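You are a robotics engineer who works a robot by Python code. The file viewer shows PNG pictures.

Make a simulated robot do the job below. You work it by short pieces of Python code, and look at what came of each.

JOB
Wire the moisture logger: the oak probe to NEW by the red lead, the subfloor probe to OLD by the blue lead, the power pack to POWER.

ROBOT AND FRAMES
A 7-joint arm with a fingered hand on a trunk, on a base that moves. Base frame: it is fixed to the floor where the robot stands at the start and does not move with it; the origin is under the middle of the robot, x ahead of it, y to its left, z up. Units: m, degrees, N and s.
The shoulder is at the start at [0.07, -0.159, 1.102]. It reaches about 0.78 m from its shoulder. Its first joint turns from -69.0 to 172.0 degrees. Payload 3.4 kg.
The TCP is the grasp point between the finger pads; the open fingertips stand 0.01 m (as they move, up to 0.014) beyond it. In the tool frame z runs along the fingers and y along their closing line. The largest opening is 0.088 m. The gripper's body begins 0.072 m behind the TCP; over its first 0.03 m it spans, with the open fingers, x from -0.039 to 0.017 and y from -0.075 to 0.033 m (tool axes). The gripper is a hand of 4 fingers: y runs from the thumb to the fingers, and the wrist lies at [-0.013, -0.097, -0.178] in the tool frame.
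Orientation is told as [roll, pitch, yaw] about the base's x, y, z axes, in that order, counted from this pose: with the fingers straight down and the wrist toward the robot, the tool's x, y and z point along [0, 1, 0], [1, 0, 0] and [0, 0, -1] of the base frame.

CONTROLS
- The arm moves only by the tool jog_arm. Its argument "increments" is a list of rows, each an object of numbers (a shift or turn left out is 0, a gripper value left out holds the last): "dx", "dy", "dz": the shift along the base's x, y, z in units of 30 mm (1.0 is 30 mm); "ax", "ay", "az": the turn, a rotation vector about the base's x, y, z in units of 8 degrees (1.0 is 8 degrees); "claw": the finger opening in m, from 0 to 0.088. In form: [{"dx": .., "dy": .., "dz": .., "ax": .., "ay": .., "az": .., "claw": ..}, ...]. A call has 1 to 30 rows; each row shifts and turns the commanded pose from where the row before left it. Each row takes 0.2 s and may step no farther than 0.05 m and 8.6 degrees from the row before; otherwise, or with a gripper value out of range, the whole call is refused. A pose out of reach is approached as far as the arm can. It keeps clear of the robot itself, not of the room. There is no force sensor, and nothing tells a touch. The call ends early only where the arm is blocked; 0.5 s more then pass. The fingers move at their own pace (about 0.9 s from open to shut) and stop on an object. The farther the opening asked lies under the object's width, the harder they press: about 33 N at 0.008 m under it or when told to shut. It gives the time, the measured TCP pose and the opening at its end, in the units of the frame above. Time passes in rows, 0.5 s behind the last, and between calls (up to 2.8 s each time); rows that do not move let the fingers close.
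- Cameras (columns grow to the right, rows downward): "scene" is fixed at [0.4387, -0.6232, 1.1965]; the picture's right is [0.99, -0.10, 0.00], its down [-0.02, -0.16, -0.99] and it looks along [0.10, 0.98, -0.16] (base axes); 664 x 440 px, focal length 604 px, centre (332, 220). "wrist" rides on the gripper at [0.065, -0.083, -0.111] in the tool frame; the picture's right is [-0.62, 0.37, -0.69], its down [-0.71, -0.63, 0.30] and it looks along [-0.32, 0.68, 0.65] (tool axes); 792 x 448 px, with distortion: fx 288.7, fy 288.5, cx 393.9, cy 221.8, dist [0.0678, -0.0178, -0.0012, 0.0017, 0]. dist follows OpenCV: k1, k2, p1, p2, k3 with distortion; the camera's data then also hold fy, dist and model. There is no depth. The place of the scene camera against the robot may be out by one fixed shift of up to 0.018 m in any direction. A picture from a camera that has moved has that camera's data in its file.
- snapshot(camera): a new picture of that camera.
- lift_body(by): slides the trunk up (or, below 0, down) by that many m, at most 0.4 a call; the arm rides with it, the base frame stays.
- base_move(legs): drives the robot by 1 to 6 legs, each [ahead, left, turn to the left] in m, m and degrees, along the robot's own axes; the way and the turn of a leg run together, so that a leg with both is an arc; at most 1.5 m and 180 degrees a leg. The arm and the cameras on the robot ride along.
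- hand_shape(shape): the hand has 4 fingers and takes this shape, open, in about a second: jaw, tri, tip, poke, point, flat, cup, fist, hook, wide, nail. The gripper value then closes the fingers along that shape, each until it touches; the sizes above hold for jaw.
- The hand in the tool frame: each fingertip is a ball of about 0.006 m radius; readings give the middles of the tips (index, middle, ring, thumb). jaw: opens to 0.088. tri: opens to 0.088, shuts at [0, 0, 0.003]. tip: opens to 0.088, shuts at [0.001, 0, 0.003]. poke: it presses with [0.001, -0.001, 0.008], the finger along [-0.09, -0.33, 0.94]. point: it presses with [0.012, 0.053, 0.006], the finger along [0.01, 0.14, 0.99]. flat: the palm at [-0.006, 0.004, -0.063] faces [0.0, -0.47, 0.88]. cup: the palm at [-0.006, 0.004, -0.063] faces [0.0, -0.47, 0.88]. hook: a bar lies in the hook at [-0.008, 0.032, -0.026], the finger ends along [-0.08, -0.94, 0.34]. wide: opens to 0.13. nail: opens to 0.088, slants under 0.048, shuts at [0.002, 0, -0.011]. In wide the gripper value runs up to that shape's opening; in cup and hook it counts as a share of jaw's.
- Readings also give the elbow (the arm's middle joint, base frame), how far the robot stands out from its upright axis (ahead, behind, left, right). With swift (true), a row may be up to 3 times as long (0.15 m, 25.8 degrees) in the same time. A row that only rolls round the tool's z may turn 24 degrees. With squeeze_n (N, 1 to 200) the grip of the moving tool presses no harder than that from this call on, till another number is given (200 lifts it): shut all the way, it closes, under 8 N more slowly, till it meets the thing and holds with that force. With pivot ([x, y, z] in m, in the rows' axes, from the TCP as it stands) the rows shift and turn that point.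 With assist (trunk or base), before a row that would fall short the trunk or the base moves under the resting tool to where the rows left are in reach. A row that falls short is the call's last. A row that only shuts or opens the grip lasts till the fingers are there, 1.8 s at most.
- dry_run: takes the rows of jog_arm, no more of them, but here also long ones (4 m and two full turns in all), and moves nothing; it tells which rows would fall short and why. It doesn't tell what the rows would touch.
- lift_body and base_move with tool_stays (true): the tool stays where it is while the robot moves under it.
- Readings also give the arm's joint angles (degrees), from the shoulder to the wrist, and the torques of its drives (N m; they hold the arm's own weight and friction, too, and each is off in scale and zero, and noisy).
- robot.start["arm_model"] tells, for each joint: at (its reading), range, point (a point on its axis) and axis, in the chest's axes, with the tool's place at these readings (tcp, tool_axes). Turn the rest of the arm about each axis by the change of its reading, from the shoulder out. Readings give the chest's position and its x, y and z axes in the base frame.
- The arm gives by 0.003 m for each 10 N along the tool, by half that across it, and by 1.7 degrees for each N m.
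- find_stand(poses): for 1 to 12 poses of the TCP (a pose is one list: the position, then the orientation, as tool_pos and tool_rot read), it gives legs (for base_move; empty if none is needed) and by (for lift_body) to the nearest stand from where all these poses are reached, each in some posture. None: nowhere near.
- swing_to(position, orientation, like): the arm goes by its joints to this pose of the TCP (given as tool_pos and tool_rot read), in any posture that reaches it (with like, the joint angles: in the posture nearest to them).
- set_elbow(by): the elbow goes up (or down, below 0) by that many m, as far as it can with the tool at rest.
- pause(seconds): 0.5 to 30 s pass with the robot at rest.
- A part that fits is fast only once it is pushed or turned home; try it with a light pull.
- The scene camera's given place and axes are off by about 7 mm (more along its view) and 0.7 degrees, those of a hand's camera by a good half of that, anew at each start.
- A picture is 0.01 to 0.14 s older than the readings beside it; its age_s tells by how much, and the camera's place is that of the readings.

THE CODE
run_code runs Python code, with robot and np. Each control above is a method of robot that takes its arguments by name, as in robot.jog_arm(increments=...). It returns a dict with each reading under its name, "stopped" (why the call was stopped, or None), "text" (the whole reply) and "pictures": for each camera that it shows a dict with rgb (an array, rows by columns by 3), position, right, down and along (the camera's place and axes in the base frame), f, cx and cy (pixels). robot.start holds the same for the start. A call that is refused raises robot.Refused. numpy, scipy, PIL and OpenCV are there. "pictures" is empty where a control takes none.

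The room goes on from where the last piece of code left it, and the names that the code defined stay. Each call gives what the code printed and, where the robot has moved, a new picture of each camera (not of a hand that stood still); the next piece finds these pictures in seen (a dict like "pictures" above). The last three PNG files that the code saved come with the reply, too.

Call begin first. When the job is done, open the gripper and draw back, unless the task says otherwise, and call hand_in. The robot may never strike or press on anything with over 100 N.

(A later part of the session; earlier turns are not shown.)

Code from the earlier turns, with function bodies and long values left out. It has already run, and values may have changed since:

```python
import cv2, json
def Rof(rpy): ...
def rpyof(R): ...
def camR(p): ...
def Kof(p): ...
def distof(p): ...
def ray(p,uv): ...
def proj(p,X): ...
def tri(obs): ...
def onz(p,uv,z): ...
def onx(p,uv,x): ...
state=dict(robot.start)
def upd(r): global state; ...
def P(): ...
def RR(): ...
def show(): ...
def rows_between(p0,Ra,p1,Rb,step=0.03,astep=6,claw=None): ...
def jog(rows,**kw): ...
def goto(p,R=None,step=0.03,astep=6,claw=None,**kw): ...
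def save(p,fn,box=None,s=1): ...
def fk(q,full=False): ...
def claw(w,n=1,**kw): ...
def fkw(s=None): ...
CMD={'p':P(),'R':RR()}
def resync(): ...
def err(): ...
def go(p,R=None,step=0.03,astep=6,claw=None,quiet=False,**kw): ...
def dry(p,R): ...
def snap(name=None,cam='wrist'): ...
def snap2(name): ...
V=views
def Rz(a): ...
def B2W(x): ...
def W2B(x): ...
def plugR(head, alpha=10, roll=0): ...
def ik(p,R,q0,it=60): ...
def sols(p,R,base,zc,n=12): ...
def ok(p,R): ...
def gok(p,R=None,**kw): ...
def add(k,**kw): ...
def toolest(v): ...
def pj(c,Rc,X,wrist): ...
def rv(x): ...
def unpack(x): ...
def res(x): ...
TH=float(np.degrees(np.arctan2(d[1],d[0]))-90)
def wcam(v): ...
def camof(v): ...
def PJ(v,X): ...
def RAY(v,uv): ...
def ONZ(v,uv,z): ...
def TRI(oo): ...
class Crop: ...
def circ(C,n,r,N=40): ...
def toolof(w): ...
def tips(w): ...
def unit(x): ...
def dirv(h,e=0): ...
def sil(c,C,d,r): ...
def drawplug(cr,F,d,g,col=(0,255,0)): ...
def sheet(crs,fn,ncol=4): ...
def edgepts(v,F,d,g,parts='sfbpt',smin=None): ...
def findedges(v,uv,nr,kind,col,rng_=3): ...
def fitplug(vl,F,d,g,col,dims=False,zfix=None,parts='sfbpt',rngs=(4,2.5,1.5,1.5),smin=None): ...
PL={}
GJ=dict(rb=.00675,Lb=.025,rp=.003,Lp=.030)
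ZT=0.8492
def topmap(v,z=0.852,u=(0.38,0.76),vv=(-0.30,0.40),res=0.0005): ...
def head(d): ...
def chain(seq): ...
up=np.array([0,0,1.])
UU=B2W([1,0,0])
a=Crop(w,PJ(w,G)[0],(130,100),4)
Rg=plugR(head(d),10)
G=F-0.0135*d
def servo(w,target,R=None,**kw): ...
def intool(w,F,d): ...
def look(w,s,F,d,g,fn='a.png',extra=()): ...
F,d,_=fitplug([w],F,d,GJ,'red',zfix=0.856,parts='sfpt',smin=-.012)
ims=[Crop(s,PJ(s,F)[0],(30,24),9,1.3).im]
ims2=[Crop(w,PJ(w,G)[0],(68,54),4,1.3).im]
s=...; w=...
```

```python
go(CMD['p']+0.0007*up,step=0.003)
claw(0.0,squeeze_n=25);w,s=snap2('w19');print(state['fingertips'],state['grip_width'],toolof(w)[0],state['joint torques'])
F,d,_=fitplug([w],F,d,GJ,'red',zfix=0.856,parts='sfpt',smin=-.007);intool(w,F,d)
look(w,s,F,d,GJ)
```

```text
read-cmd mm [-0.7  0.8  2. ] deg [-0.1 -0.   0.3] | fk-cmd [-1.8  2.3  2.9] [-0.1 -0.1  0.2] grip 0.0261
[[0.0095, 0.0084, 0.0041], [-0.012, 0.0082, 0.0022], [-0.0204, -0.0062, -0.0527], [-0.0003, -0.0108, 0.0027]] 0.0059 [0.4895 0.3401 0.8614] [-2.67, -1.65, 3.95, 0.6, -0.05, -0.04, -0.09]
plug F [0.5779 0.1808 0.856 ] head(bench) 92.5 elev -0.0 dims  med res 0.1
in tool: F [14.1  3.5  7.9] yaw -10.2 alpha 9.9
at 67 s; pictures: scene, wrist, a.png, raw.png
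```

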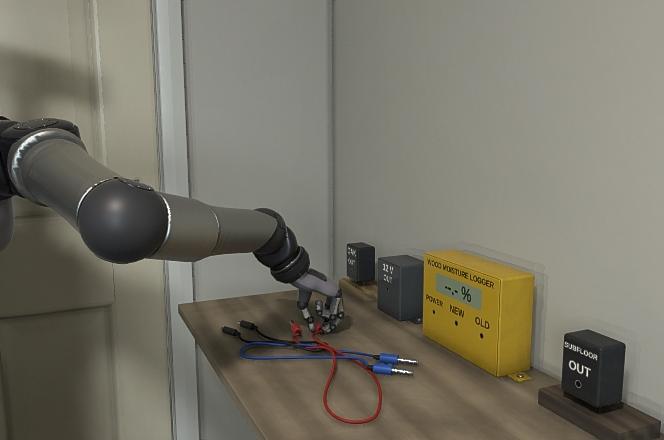

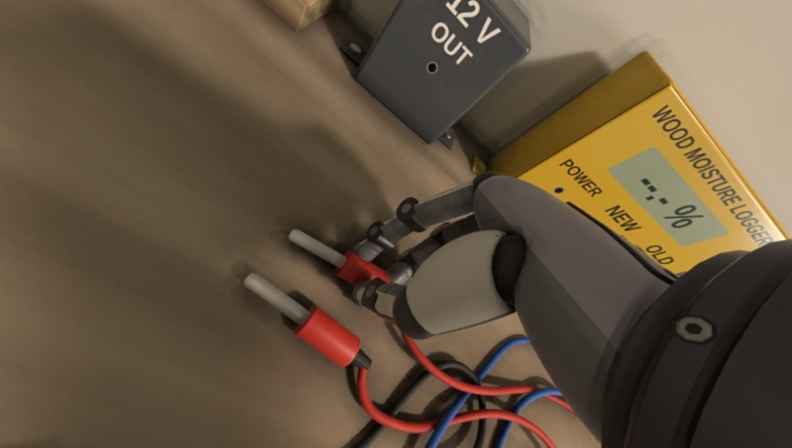

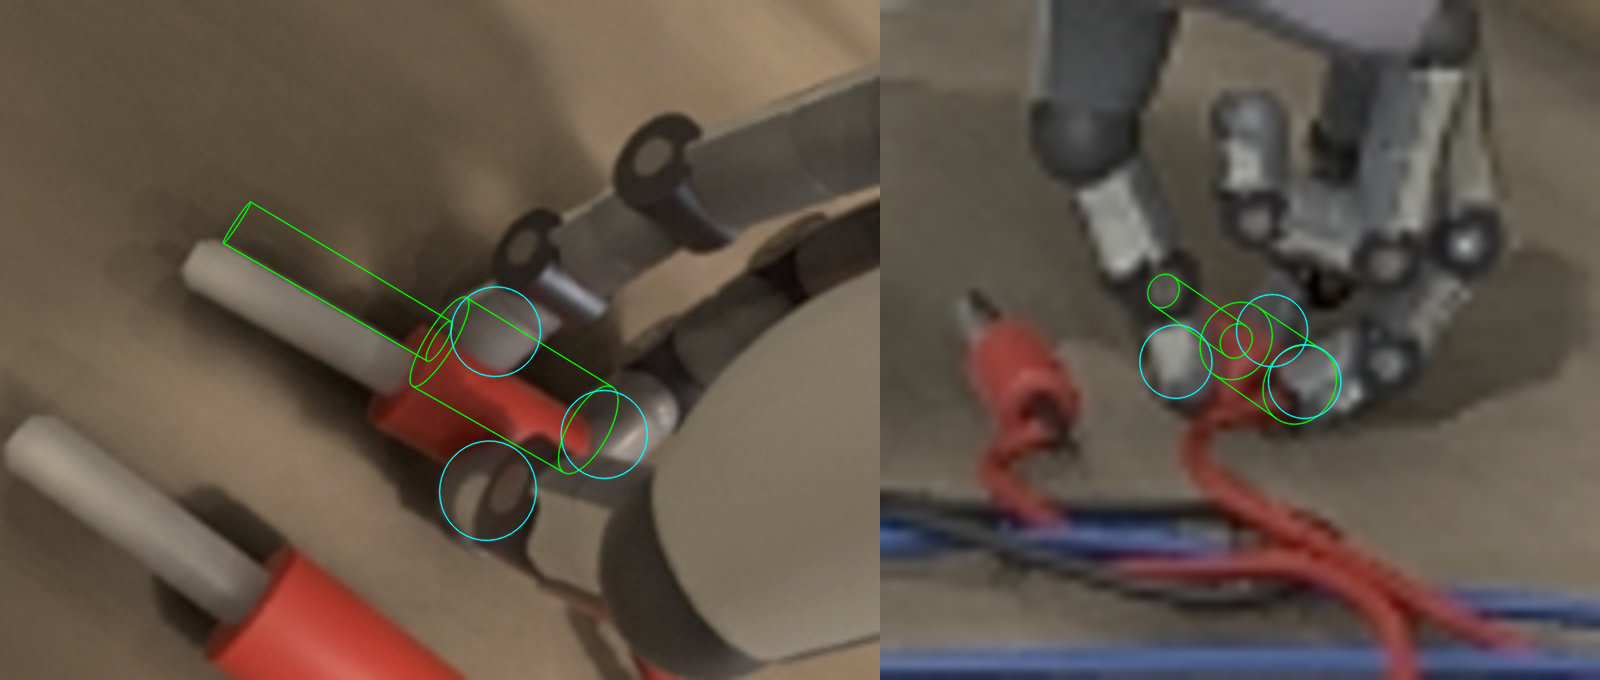

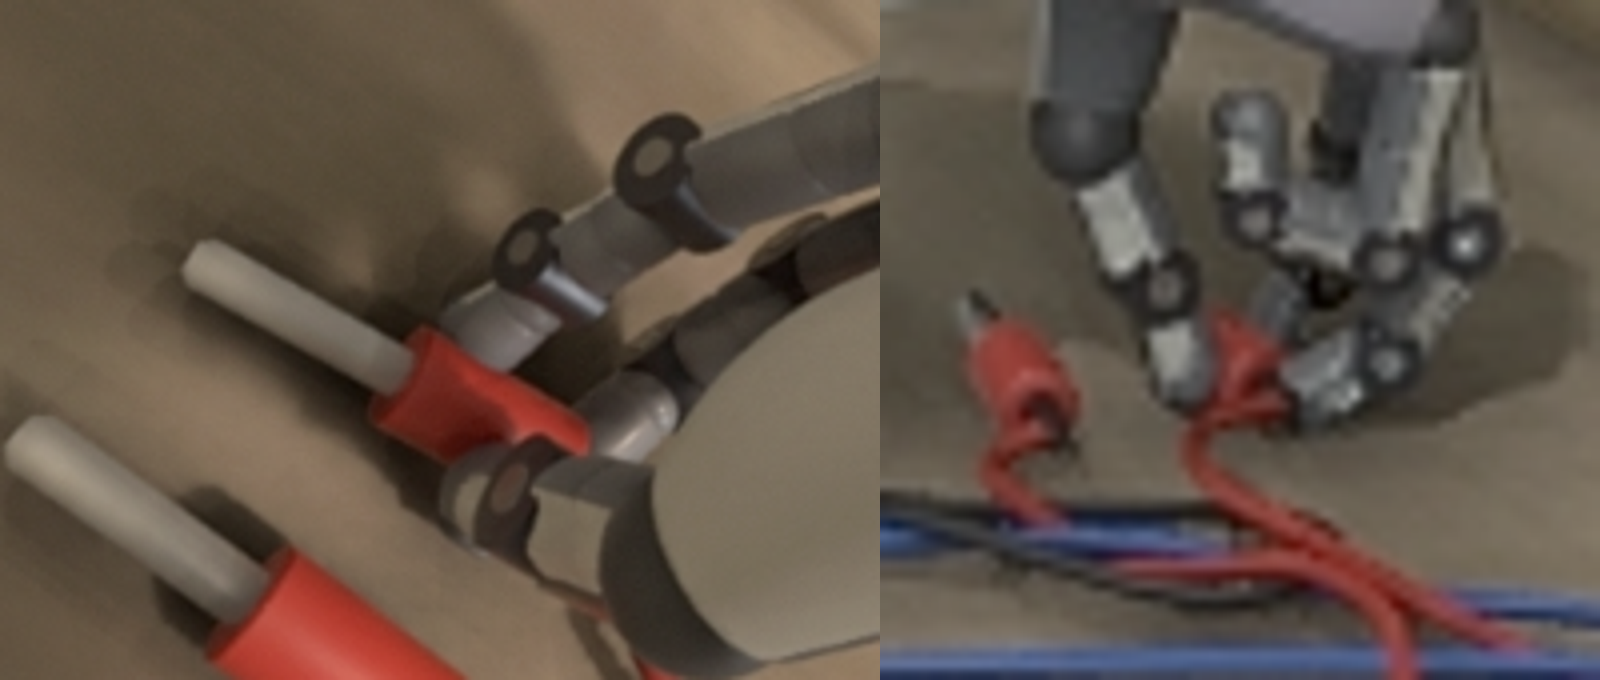

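```python
go(CMD['p']+0.02*up,step=0.005);w,s=snap2('w20');print(state['fingertips'],state['grip_width'],toolof(w)[0],state['joint torques'])
save(np.hstack([Crop(w,(350,265),(110,85),4,1.2).im,Crop(s,PJ(s,toolof(w)[0])[0],(36,34),10,1.3).im]),'a.png')
```

```text
read-cmd mm [-1.9  2.6  0.5] deg [-0.1  0.2  0.1] | fk-cmd [-2.3  1.2  1.3] [-0.1  0.1  0.2] grip 0.0025
[[0.005, 0.0029, 0.0032], [-0.0097, -0.0004, -0.0003], [-0.0213, -0.0028, -0.055], [-0.0012, 0.0004, -0.0009]] 0.0025 [0.4903 0.341  0.8803] [-1.65, -2.75, 5.62, 1.01, -0.22, -0.29, -0.01]
at 69 s; pictures: scene, wrist, a.png
```

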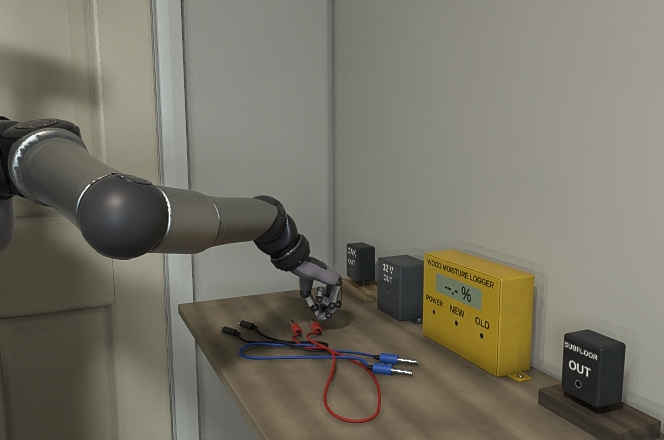

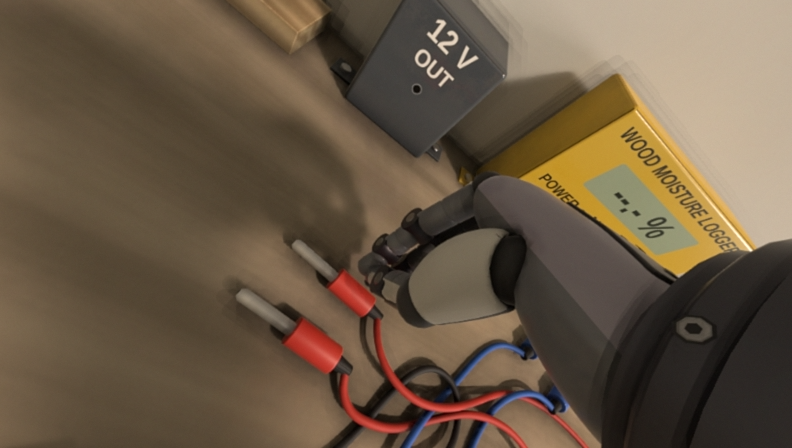

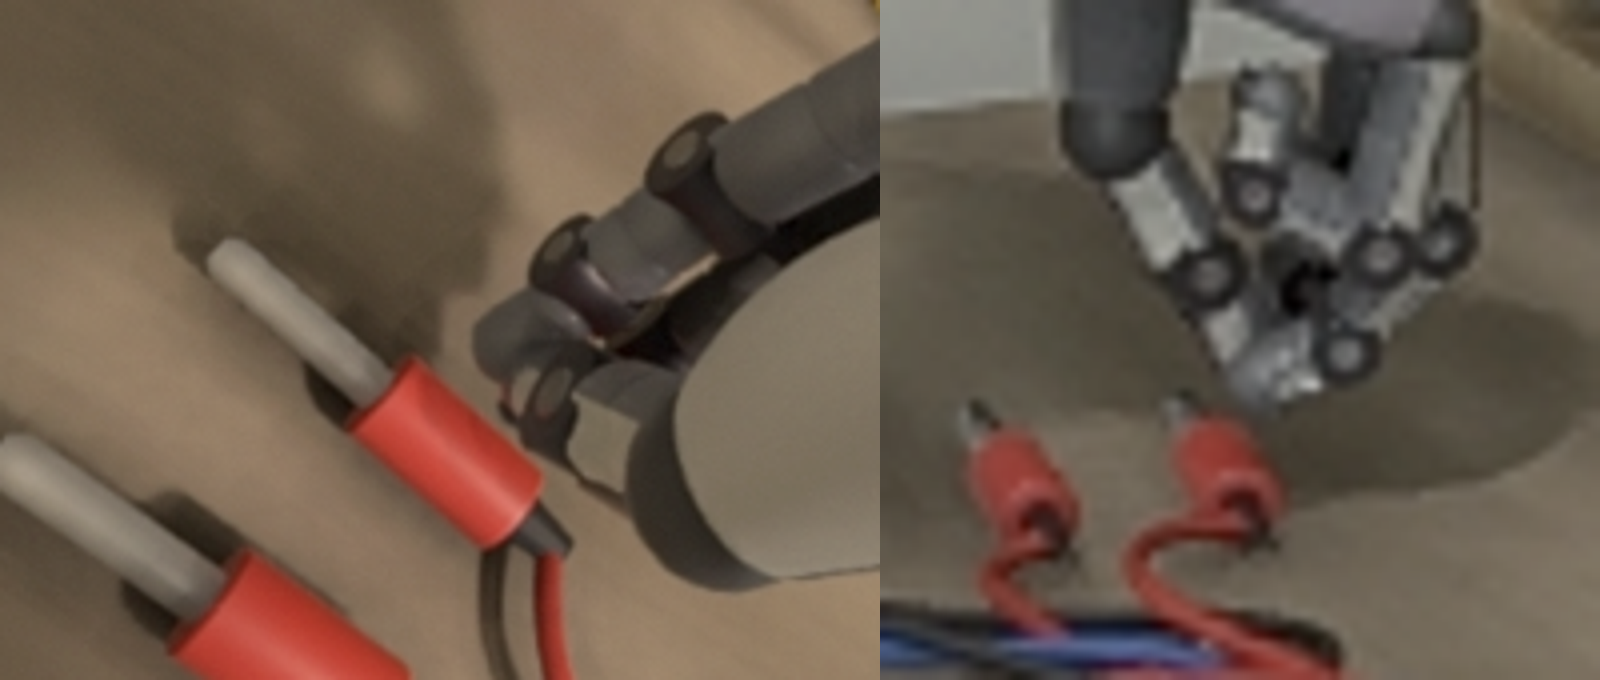

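```python
def initplug(w,uvF,uvT,z=0.856):
    F=ONZ(w,uvF,z);T=ONZ(w,uvT,z);return F,unit(T-F)
def cropuv(c,half,sc,xy): return np.array([round(c[0]-half[0]),round(c[1]-half[1])])+np.array(xy)/sc
w=V['w19'];s=V['Sw19']
F19,d19=initplug(w,(343,267),(291,235));F19,d19,_=fitplug([w],F19,d19,GJ,'red',zfix=0.856,parts='sfpt',smin=-.007);intool(w,F19,d19)
Fq,dq,_=fitplug([w],F19,d19,GJ,'red',parts='sfpt',smin=-.007);intool(w,Fq,dq)
for t in tips(w)[[0,1,3]]:
    e=t-F19;sa=e@d19;e=e-sa*d19;print('along',round(sa*1e3,1),'dist',round(np.linalg.norm(e)*1e3,1),'up',round(e[2]*1e3,1))
look(w,s,F19,d19,GJ)
w=V['w20'];F,d=initplug(w,(336,279),(294,242));F,d,_=fitplug([w],F,d,GJ,'red',zfix=0.856);PL['R2']=(F,d)
# plug height from many views of the untouched R1
Fq,dq,gq=fitplug([V[n] for n in('w7','w8','w16','w17','w3','w12')],*PL['R1n'],GJ,'red',dims=True)
```

```text
plug F [0.5706 0.1834 0.856 ] head(bench) 92.6 elev 0.1 dims  med res 0.46
in tool: F [15.6 -4.   8.3] yaw -10.4 alpha 9.8
plug F [0.5716 0.1829 0.8543] head(bench) 94.7 elev 3.9 dims  med res 0.39
in tool: F [15.  -3.   9.9] yaw -12.5 alpha 5.9
along -8.9 dist 11.4 up 3.1
along -30.0 dist 7.1 up 1.3
along -15.1 dist 10.0 up 2.8
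plug F [0.5717 0.1787 0.856 ] head(bench) 78.3 elev -0.0 dims  med res 0.25
plug F [0.5382 0.1862 0.8557] head(bench) 81.1 elev -2.0 dims [ 6.7  23.98  3.06 30.9 ] med res 0.94
at 69 s; pictures: a.png, raw.png
```

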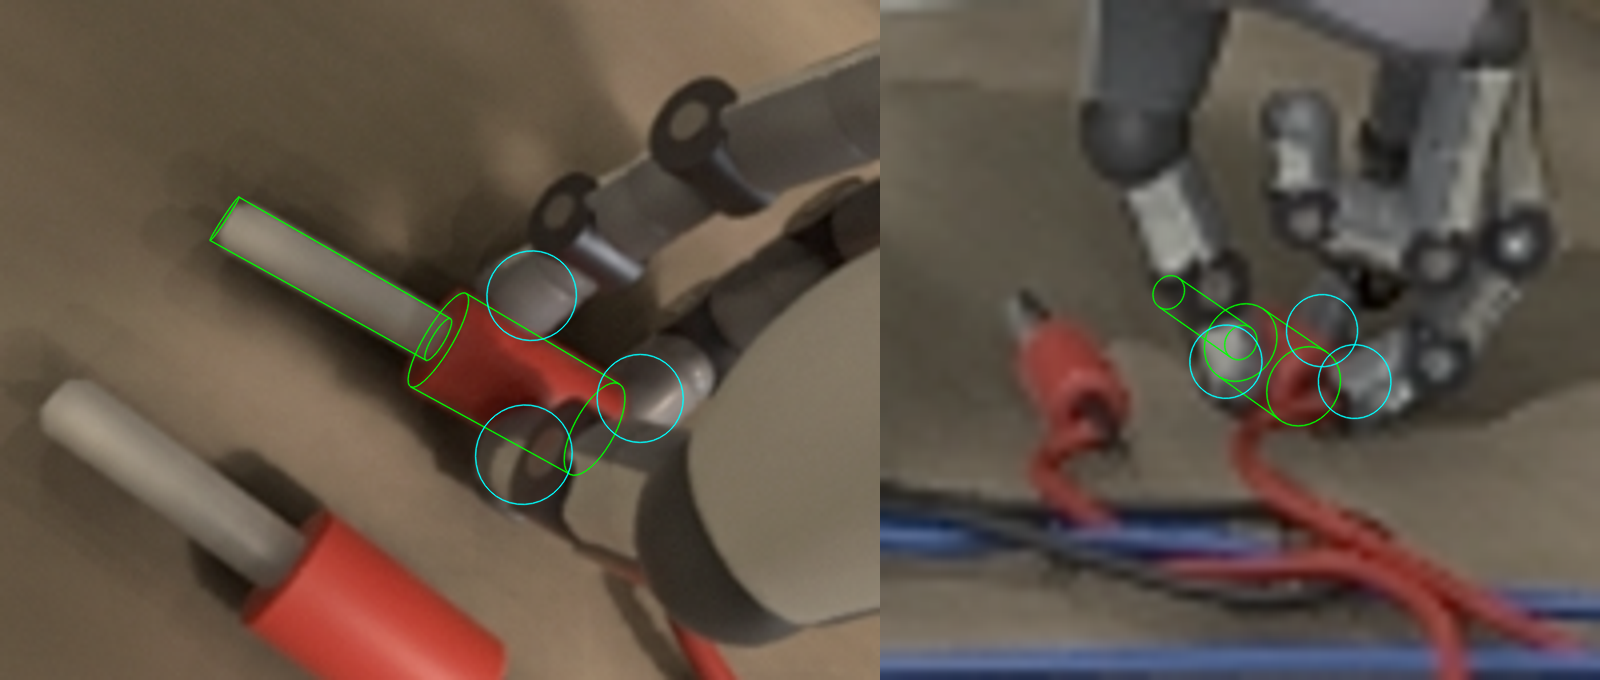

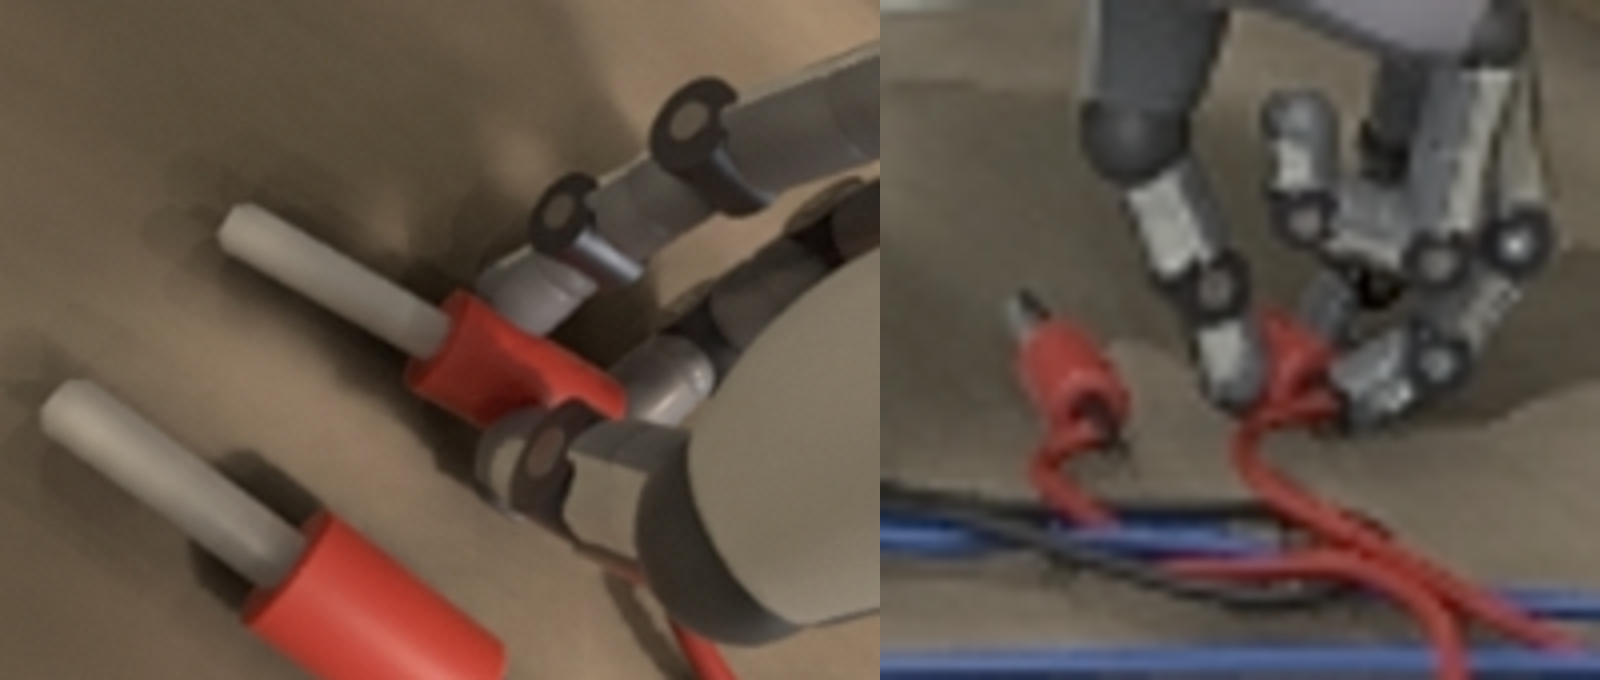

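```python
go(CMD['p']+0.04*up,step=0.02)
upd(robot.hand_shape(shape='tip'));claw(0.024,squeeze_n=12);print(state['fingertips'])
F,d=PL['R2'];Rg=plugR(head(d),25);G=F-0.012*d;G[2]=0.88
w=snap();servo(w,G,Rg,step=0.015);w,s=snap2('w21');show()
F,d,_=fitplug([w],F,d,GJ,'red',parts='sfpt',zfix=0.856,smin=-.015);intool(w,F,d);look(w,s,F,d,GJ);print(tips(w)[:,2]-ZT)
```

```text
read-cmd mm [-1.   2.2  0.3] deg [-0.1  0.2  0.1] | fk-cmd [-0.7  2.6  1.1] [-0.2  0.1  0.2] grip 0.0001
[[0.0014, 0.0162, 0.0043], [-0.0073, -0.003, -0.0383], [-0.0213, -0.0058, -0.0457], [-0.0005, -0.0194, 0.003]]
  read-cmd mm [-0.6  1.  -0.4] deg [ 0.  -0.   0.1] | fk-cmd [-0.1  1.2  0.4] [ 0.  -0.1  0.1] grip 0.021
t 74.3 pos [0.4866, 0.3383, 0.8791] rot [25.1, -0.2, 6.8] grip 0.021 q [101.8, 141.3, 65.0, 124.9, 48.4, 42.2, -107.2] base [-0.0689, 0.2395, 72.1] chest [-0.0675, 0.2364, 1.1413] elbow [0.2304, 0.0113, 1.0881]
plug F [0.5721 0.1802 0.856 ] head(bench) 78.6 elev -0.0 dims  med res 0.25
in tool: F [ 4.3 -0.4 27.3] yaw -0.4 alpha 25.1
[0.0264 0.0612 0.062  0.0266]
at 74 s; pictures: scene, wrist, a.png, raw.png
```

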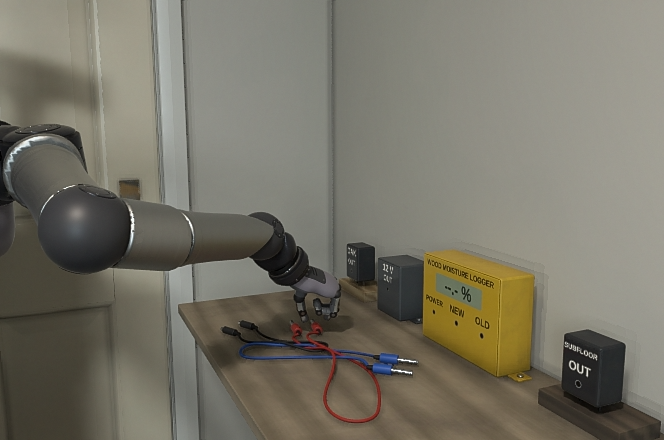

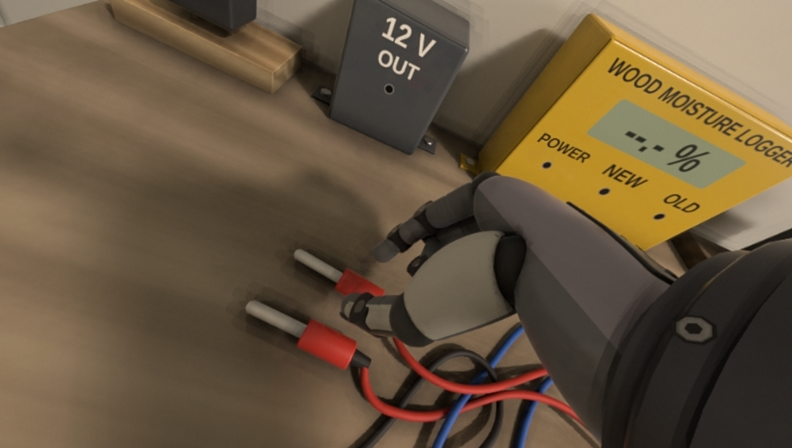

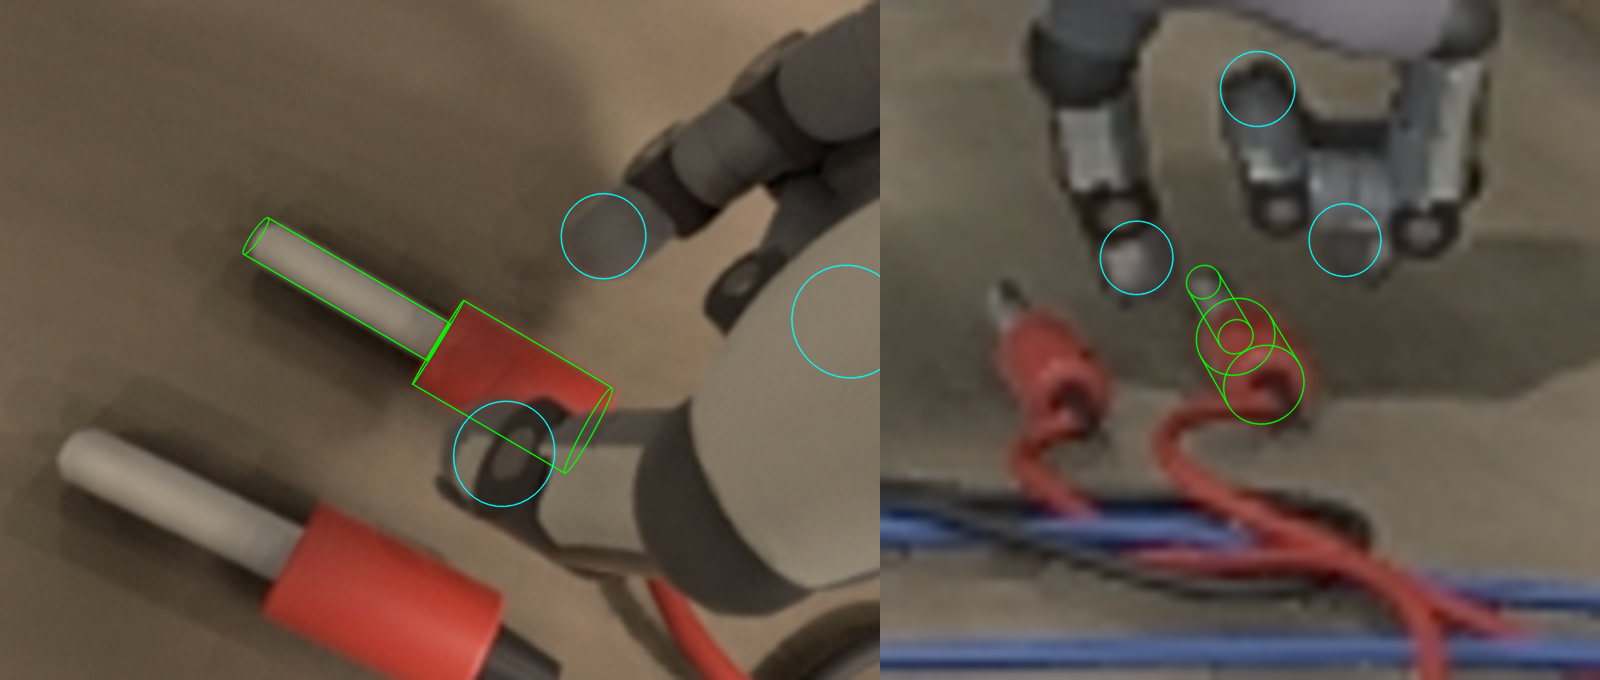

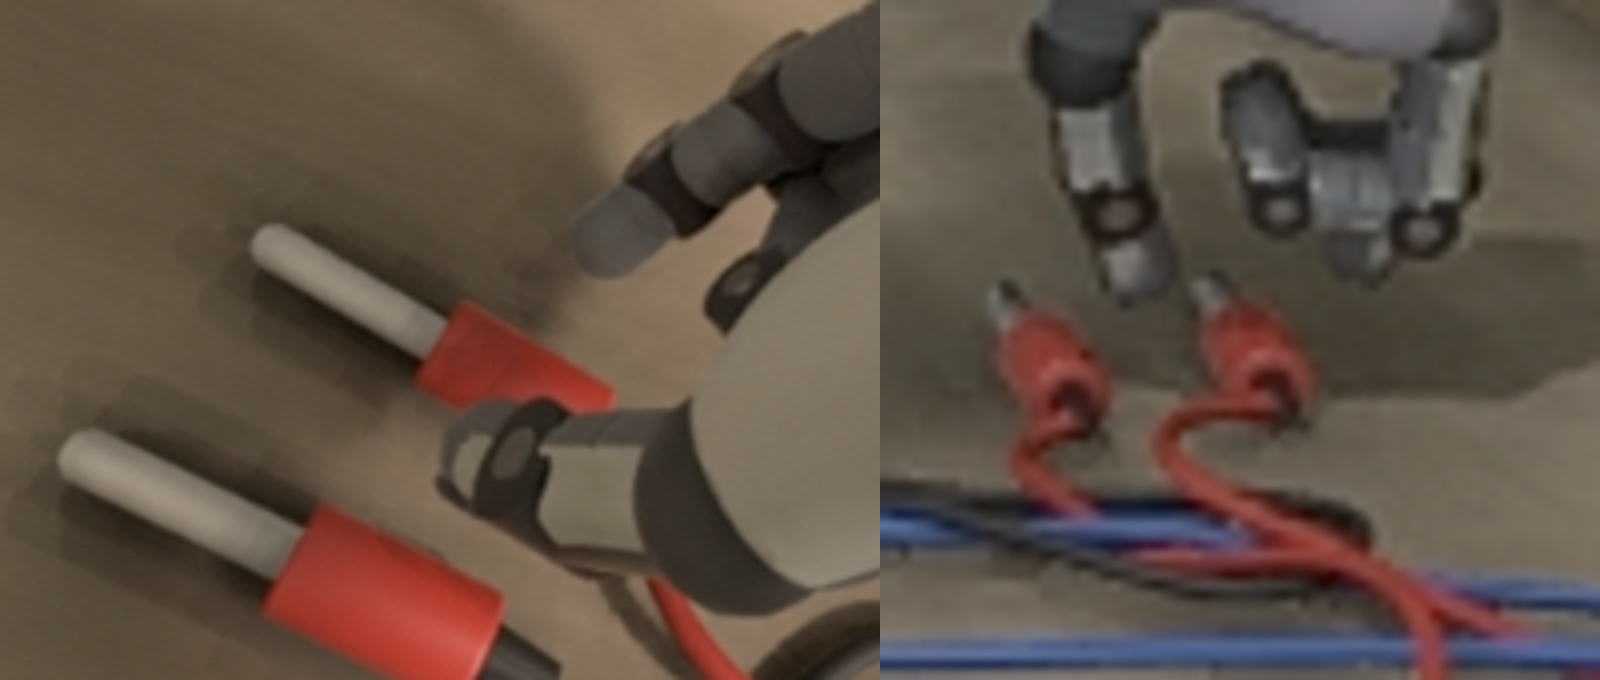

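```python
SIG=np.array([0.6,0.6,0.5,0.25,0.06,0.06,0.04])
def tq(): return np.array(state['joint torques'])
def force(t0):
    pp,Rr,pts,ax=fk(state['joint angles'],True);C=np.array(state['chest axes']).T
    J=np.cross(ax,pp-pts)@C.T
    f=np.linalg.lstsq(J/SIG[:,None],-(tq()-t0)/SIG,rcond=None)[0];return f
def touchdown(first,maxn=6,st=0.001,thr=2.0):
    go(CMD['p']-first*up,step=0.004,quiet=True);t0=tq()
    for i in range(maxn):
        go(CMD['p']-st*up,quiet=True);f=force(t0);z=(P()[2]+fkw()[0][2])/2
        print('  z',round(z,4),'cmd',round(CMD['p'][2],4),'F',W2B(f).round(1),tq())
        if f[2]>thr: return True
    return False
go(CMD['p']+0.0015*d+0.001*CMD['R'][:,1],quiet=True)
touchdown(0.0145)
w,s=snap2('w22');print(state['fingertips'],tips(w)[:,2]-ZT)
F,d,_=fitplug([w],F,d,GJ,'red',parts='sfpt',zfix=0.856,smin=-.012);intool(w,F,d);look(w,s,F,d,GJ)
```

```text
z 0.8663 cmd 0.864 F [-0.8 -0.4  0.8] [-1.97 -1.74  5.    0.92 -0.28 -0.45  0.09]
  z 0.8658 cmd 0.863 F [ 1.7  0.6 -1.2] [-2.23 -1.59  5.3   1.23 -0.2  -0.38  0.02]
  z 0.8642 cmd 0.862 F [-0.7 -0.5  0.7] [-1.9  -1.92  5.    1.02 -0.27 -0.46  0.07]
  z 0.8626 cmd 0.861 F [-0.  -0.1  0.1] [-1.9  -1.74  5.1   1.05 -0.27 -0.45  0.01]
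  z 0.8622 cmd 0.86 F [ 2.5  0.8 -2.1] [-2.27 -1.47  5.28  1.44 -0.19 -0.37  0.03]
  z 0.8615 cmd 0.859 F [ 0.1 -0.1  2.3] [-2.33 -1.76  4.15  0.91 -0.21 -0.18  0.02]
[[0.0014, 0.0162, 0.0043], [-0.0073, -0.003, -0.0383], [-0.0213, -0.0058, -0.0457], [0.0011, -0.0187, 0.0019]] [0.0088 0.0436 0.0444 0.0107]
plug F [0.5725 0.1798 0.856 ] head(bench) 78.4 elev -0.0 dims  med res 0.39
in tool: F [ 9.3  0.3 10.2] yaw -0.1 alpha 25.1
at 79 s; pictures: scene, wrist, a.png, raw.png
```

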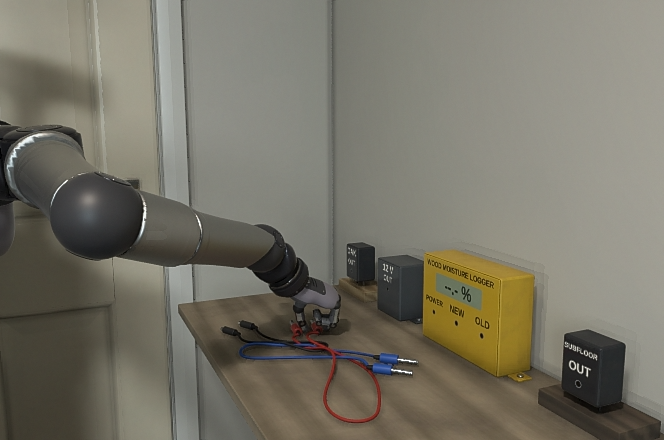

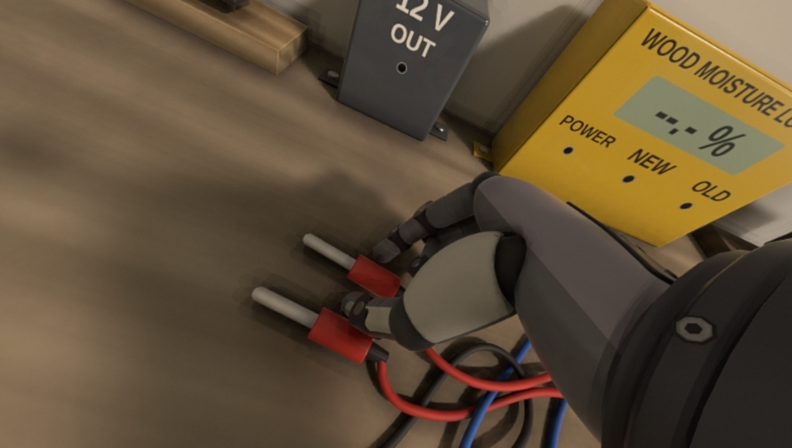

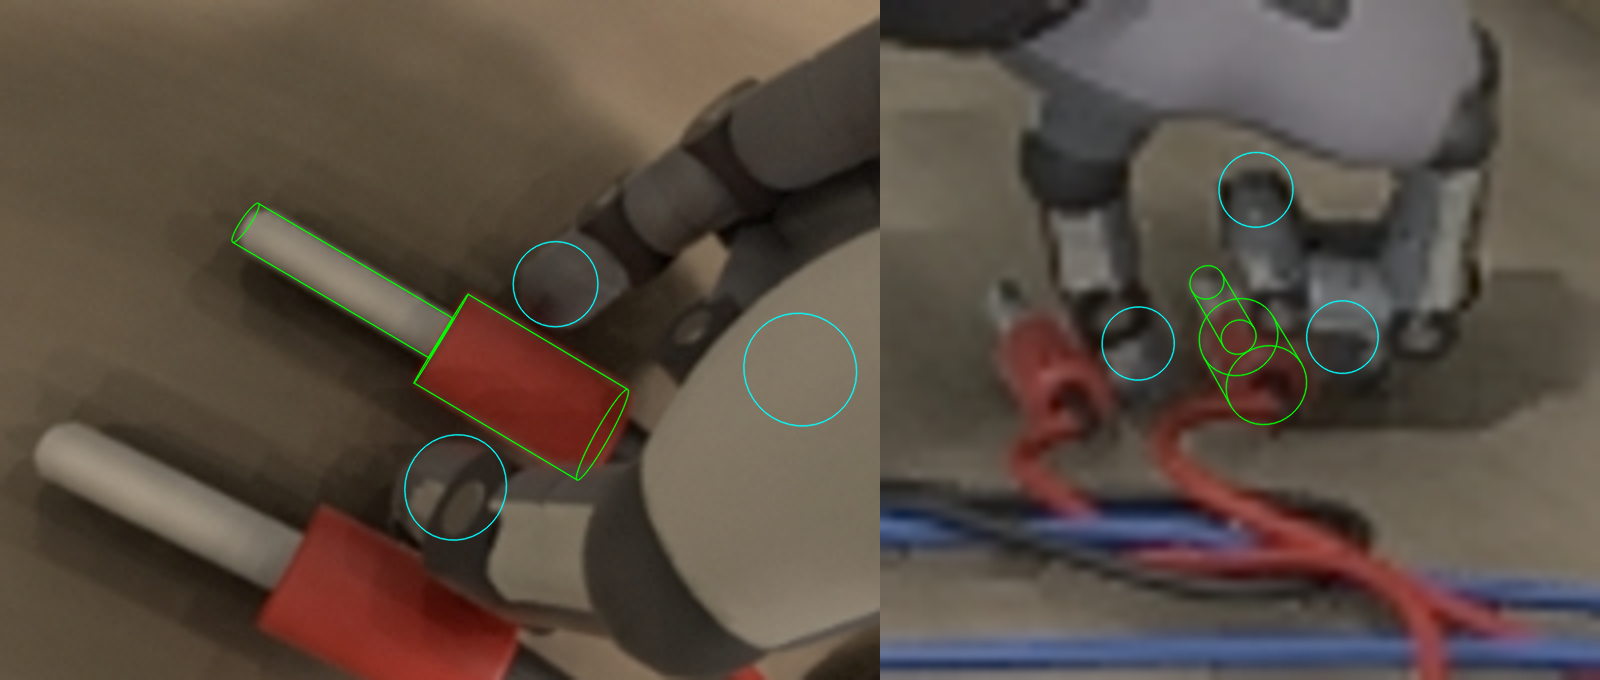

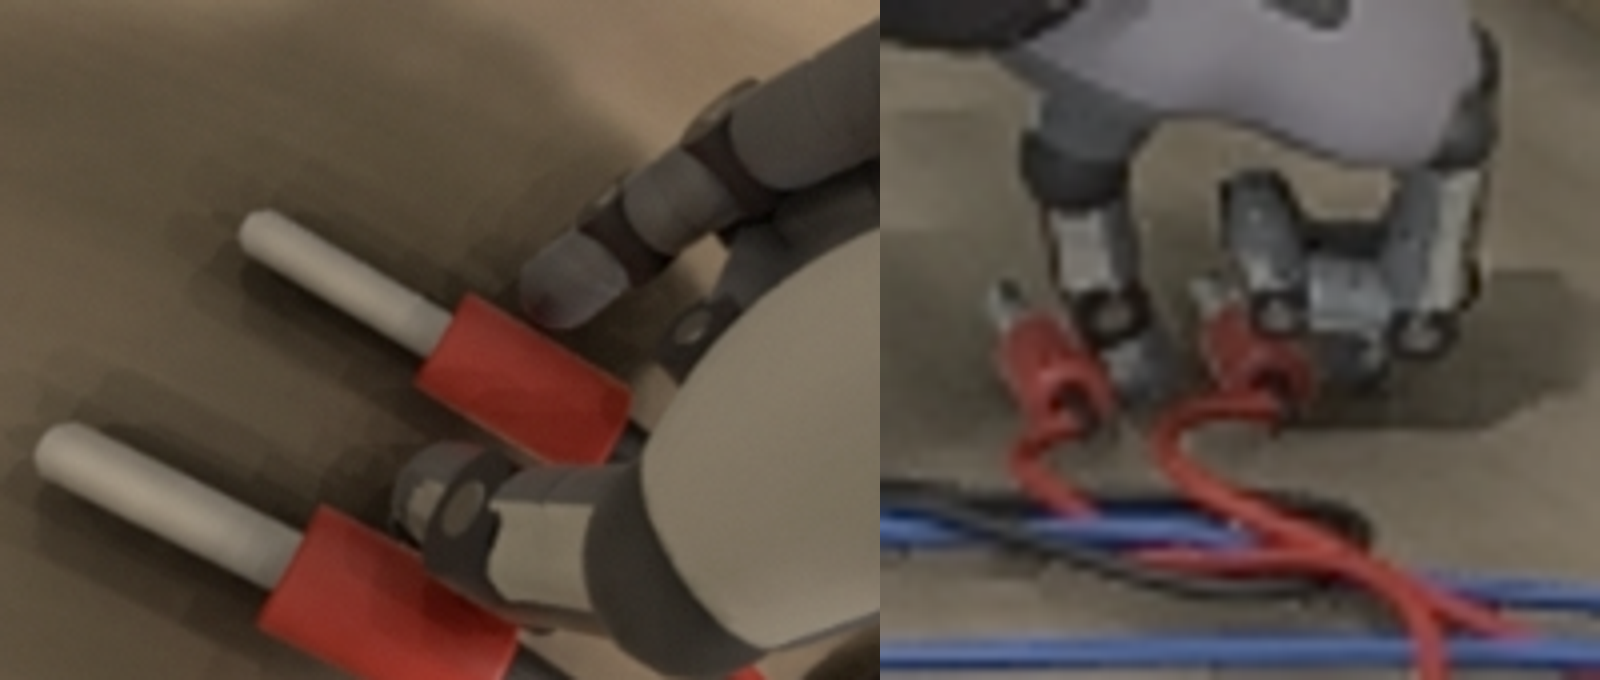

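```python
claw(0.0,squeeze_n=8);w,s=snap2('w23');print(state['fingertips'],state['grip_width'],tips(w)[:,2]-ZT)
def pair(w,s): return np.hstack([Crop(w,(350,265),(100,56),4,1.2).im,Crop(s,PJ(s,toolof(w)[0])[0],(36,28),8,1.3).im])
A=pair(w,s)
go(CMD['p']+0.015*up,step=0.004);w,s=snap2('w24');print(state['fingertips'],state['grip_width'])
save(np.vstack([A,pair(w,s)]),'a.png')
```

```text
[[0.0011, 0.009, 0.0045], [-0.0073, -0.003, -0.0383], [-0.0213, -0.0058, -0.0457], [0.0012, -0.0144, 0.003]] 0.0055 [0.0088 0.0439 0.0447 0.0101]
  read-cmd mm [ 0.1  1.1 -1. ] deg [ 0.  -0.1  0. ] | fk-cmd [-2.2  2.1  0.1] [-0.  -0.1  0.2] grip 0.0059
[[0.0008, 0.0088, 0.004], [-0.007, -0.003, -0.0467], [-0.0216, -0.0056, -0.0524], [-0.0002, -0.0143, 0.0031]] 0.0059
at 82 s; pictures: scene, wrist, a.png
```

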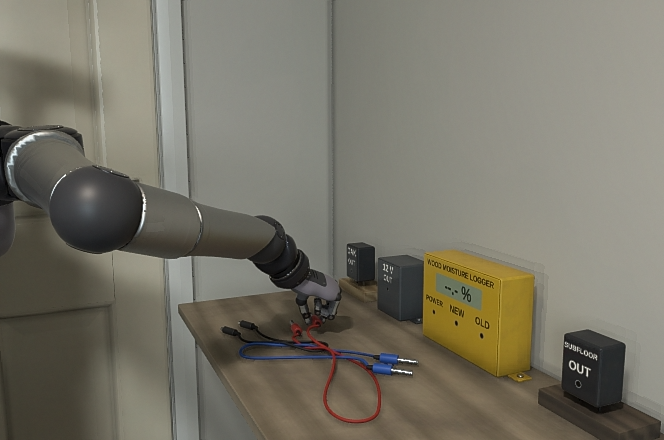

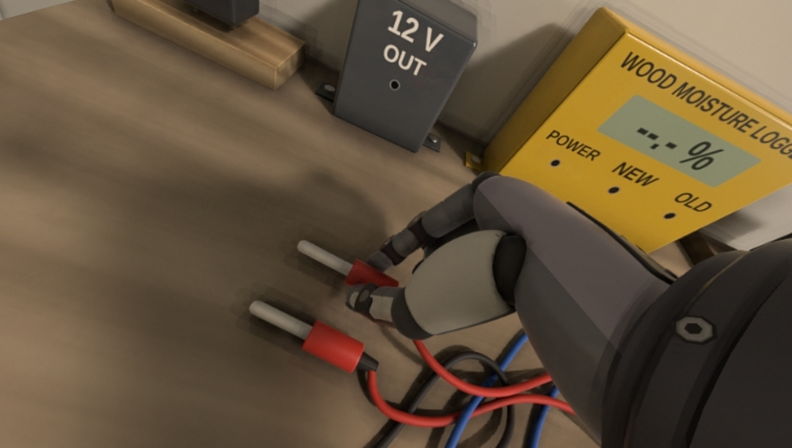

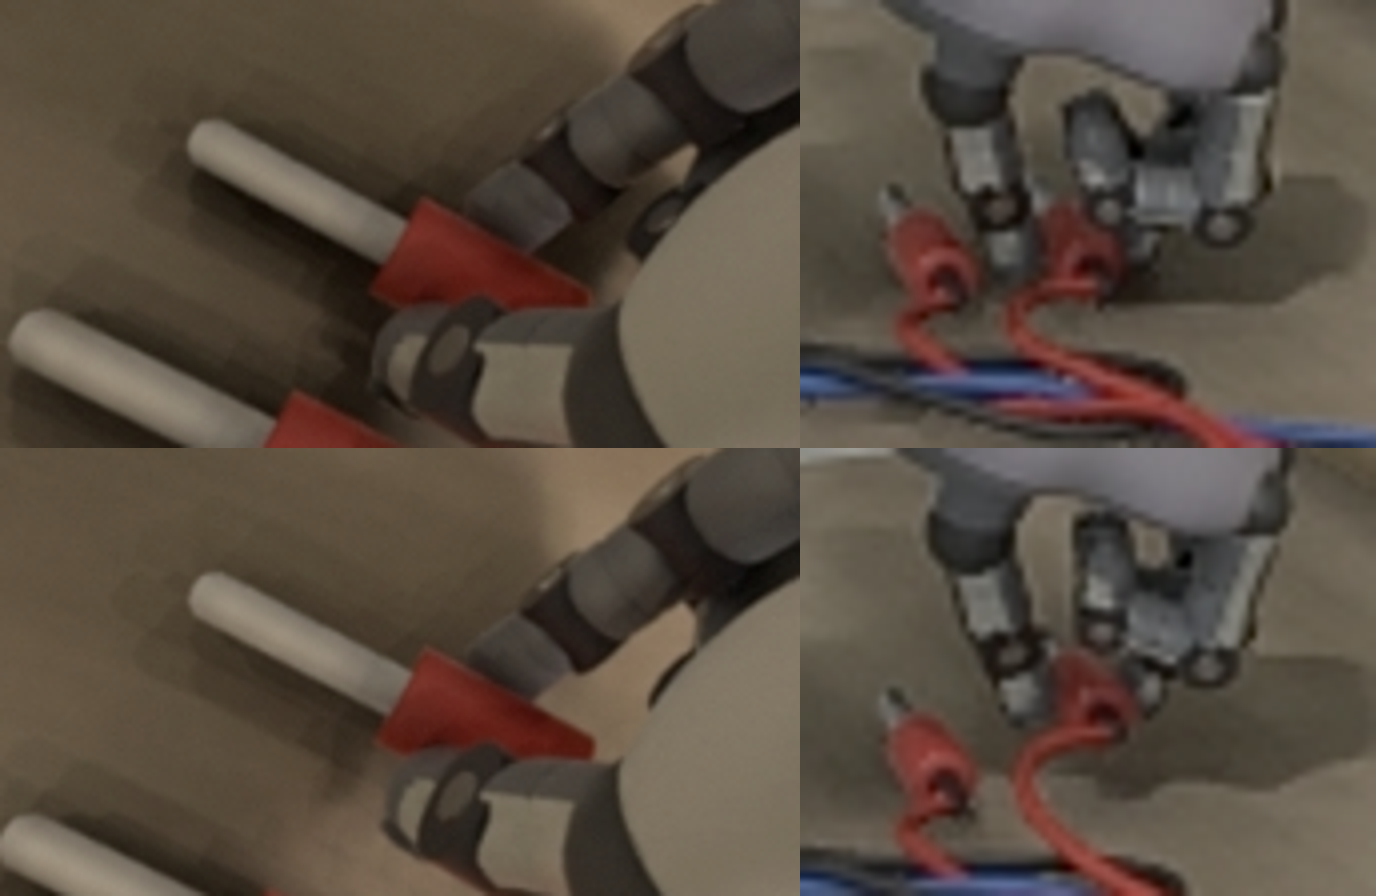

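```python
go(CMD['p']+0.03*up,step=0.008);w,s=snap2('w25');print(state['fingertips'],state['grip_width'])
U0=0.7209
HAND=np.zeros((448,792),np.uint8);cv2.fillPoly(HAND,[np.array([(333,300),(360,230),(405,183),(480,166),(575,196),(680,268),(740,243),(792,233),(792,448),(595,448),(520,325),(420,358),(333,325)])],1)
def rect(v,v0,v1,z0,z1,res=0.0002,u=None):
    Z,Vv=np.meshgrid(np.arange(z1,z0,-res),np.arange(v1,v0,-res),indexing='ij')
    X=np.c_[np.full(Z.size,U0 if u is None else u),Vv.ravel(),Z.ravel()]@Rz(TH).T
    uv=(PJ(v,X).reshape(Z.shape+(2,))-0.5).astype(np.float32);c,Rc=camof(v);Y=((X-c)@Rc).reshape(Z.shape+(3,))
    okk=(Y[...,2]>0.02)&(np.hypot(Y[...,0],Y[...,1])<1.6*Y[...,2]);uv[~okk]=-100
    im=cv2.remap(v['rgb'],uv[...,0],uv[...,1],cv2.INTER_CUBIC)
    m=cv2.remap((1-HAND) if v['cam']=='wrist' else np.ones((440,664),np.uint8),uv[...,0],uv[...,1],cv2.INTER_NEAREST)>0
    return im,m,uv
ims=[]
for n in('w21','w13','w14','w4'):
    im,m,_=rect(V[n],-0.115,0.09,0.845,0.98,0.0004);ims.append(im*m[...,None])
for n,a,b in(('w12',0.14,0.25),('w17',0.14,0.25),('w11',0.29,0.40),('w10',0.29,0.40),('w14',-0.30,-0.19),('w0',-0.30,-0.19)):
    im,m,_=rect(V[n],a,b,0.845,0.98,0.0004);ims.append(im*m[...,None])
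sheet(ims[:4],'a.png',2);sheet(ims[4:],'b.png',6)
```

```text
read-cmd mm [-1.2  1.2 -1. ] deg [-0.   0.1  0.1] | fk-cmd [-3.3  1.6  0. ] [-0.1 -0.1  0.3] grip 0.0059
[[0.0008, 0.0088, 0.004], [-0.007, -0.003, -0.0467], [-0.0216, -0.0056, -0.0524], [-0.0002, -0.0143, 0.0031]] 0.0059
at 83 s; pictures: scene, wrist, a.png, b.png
```

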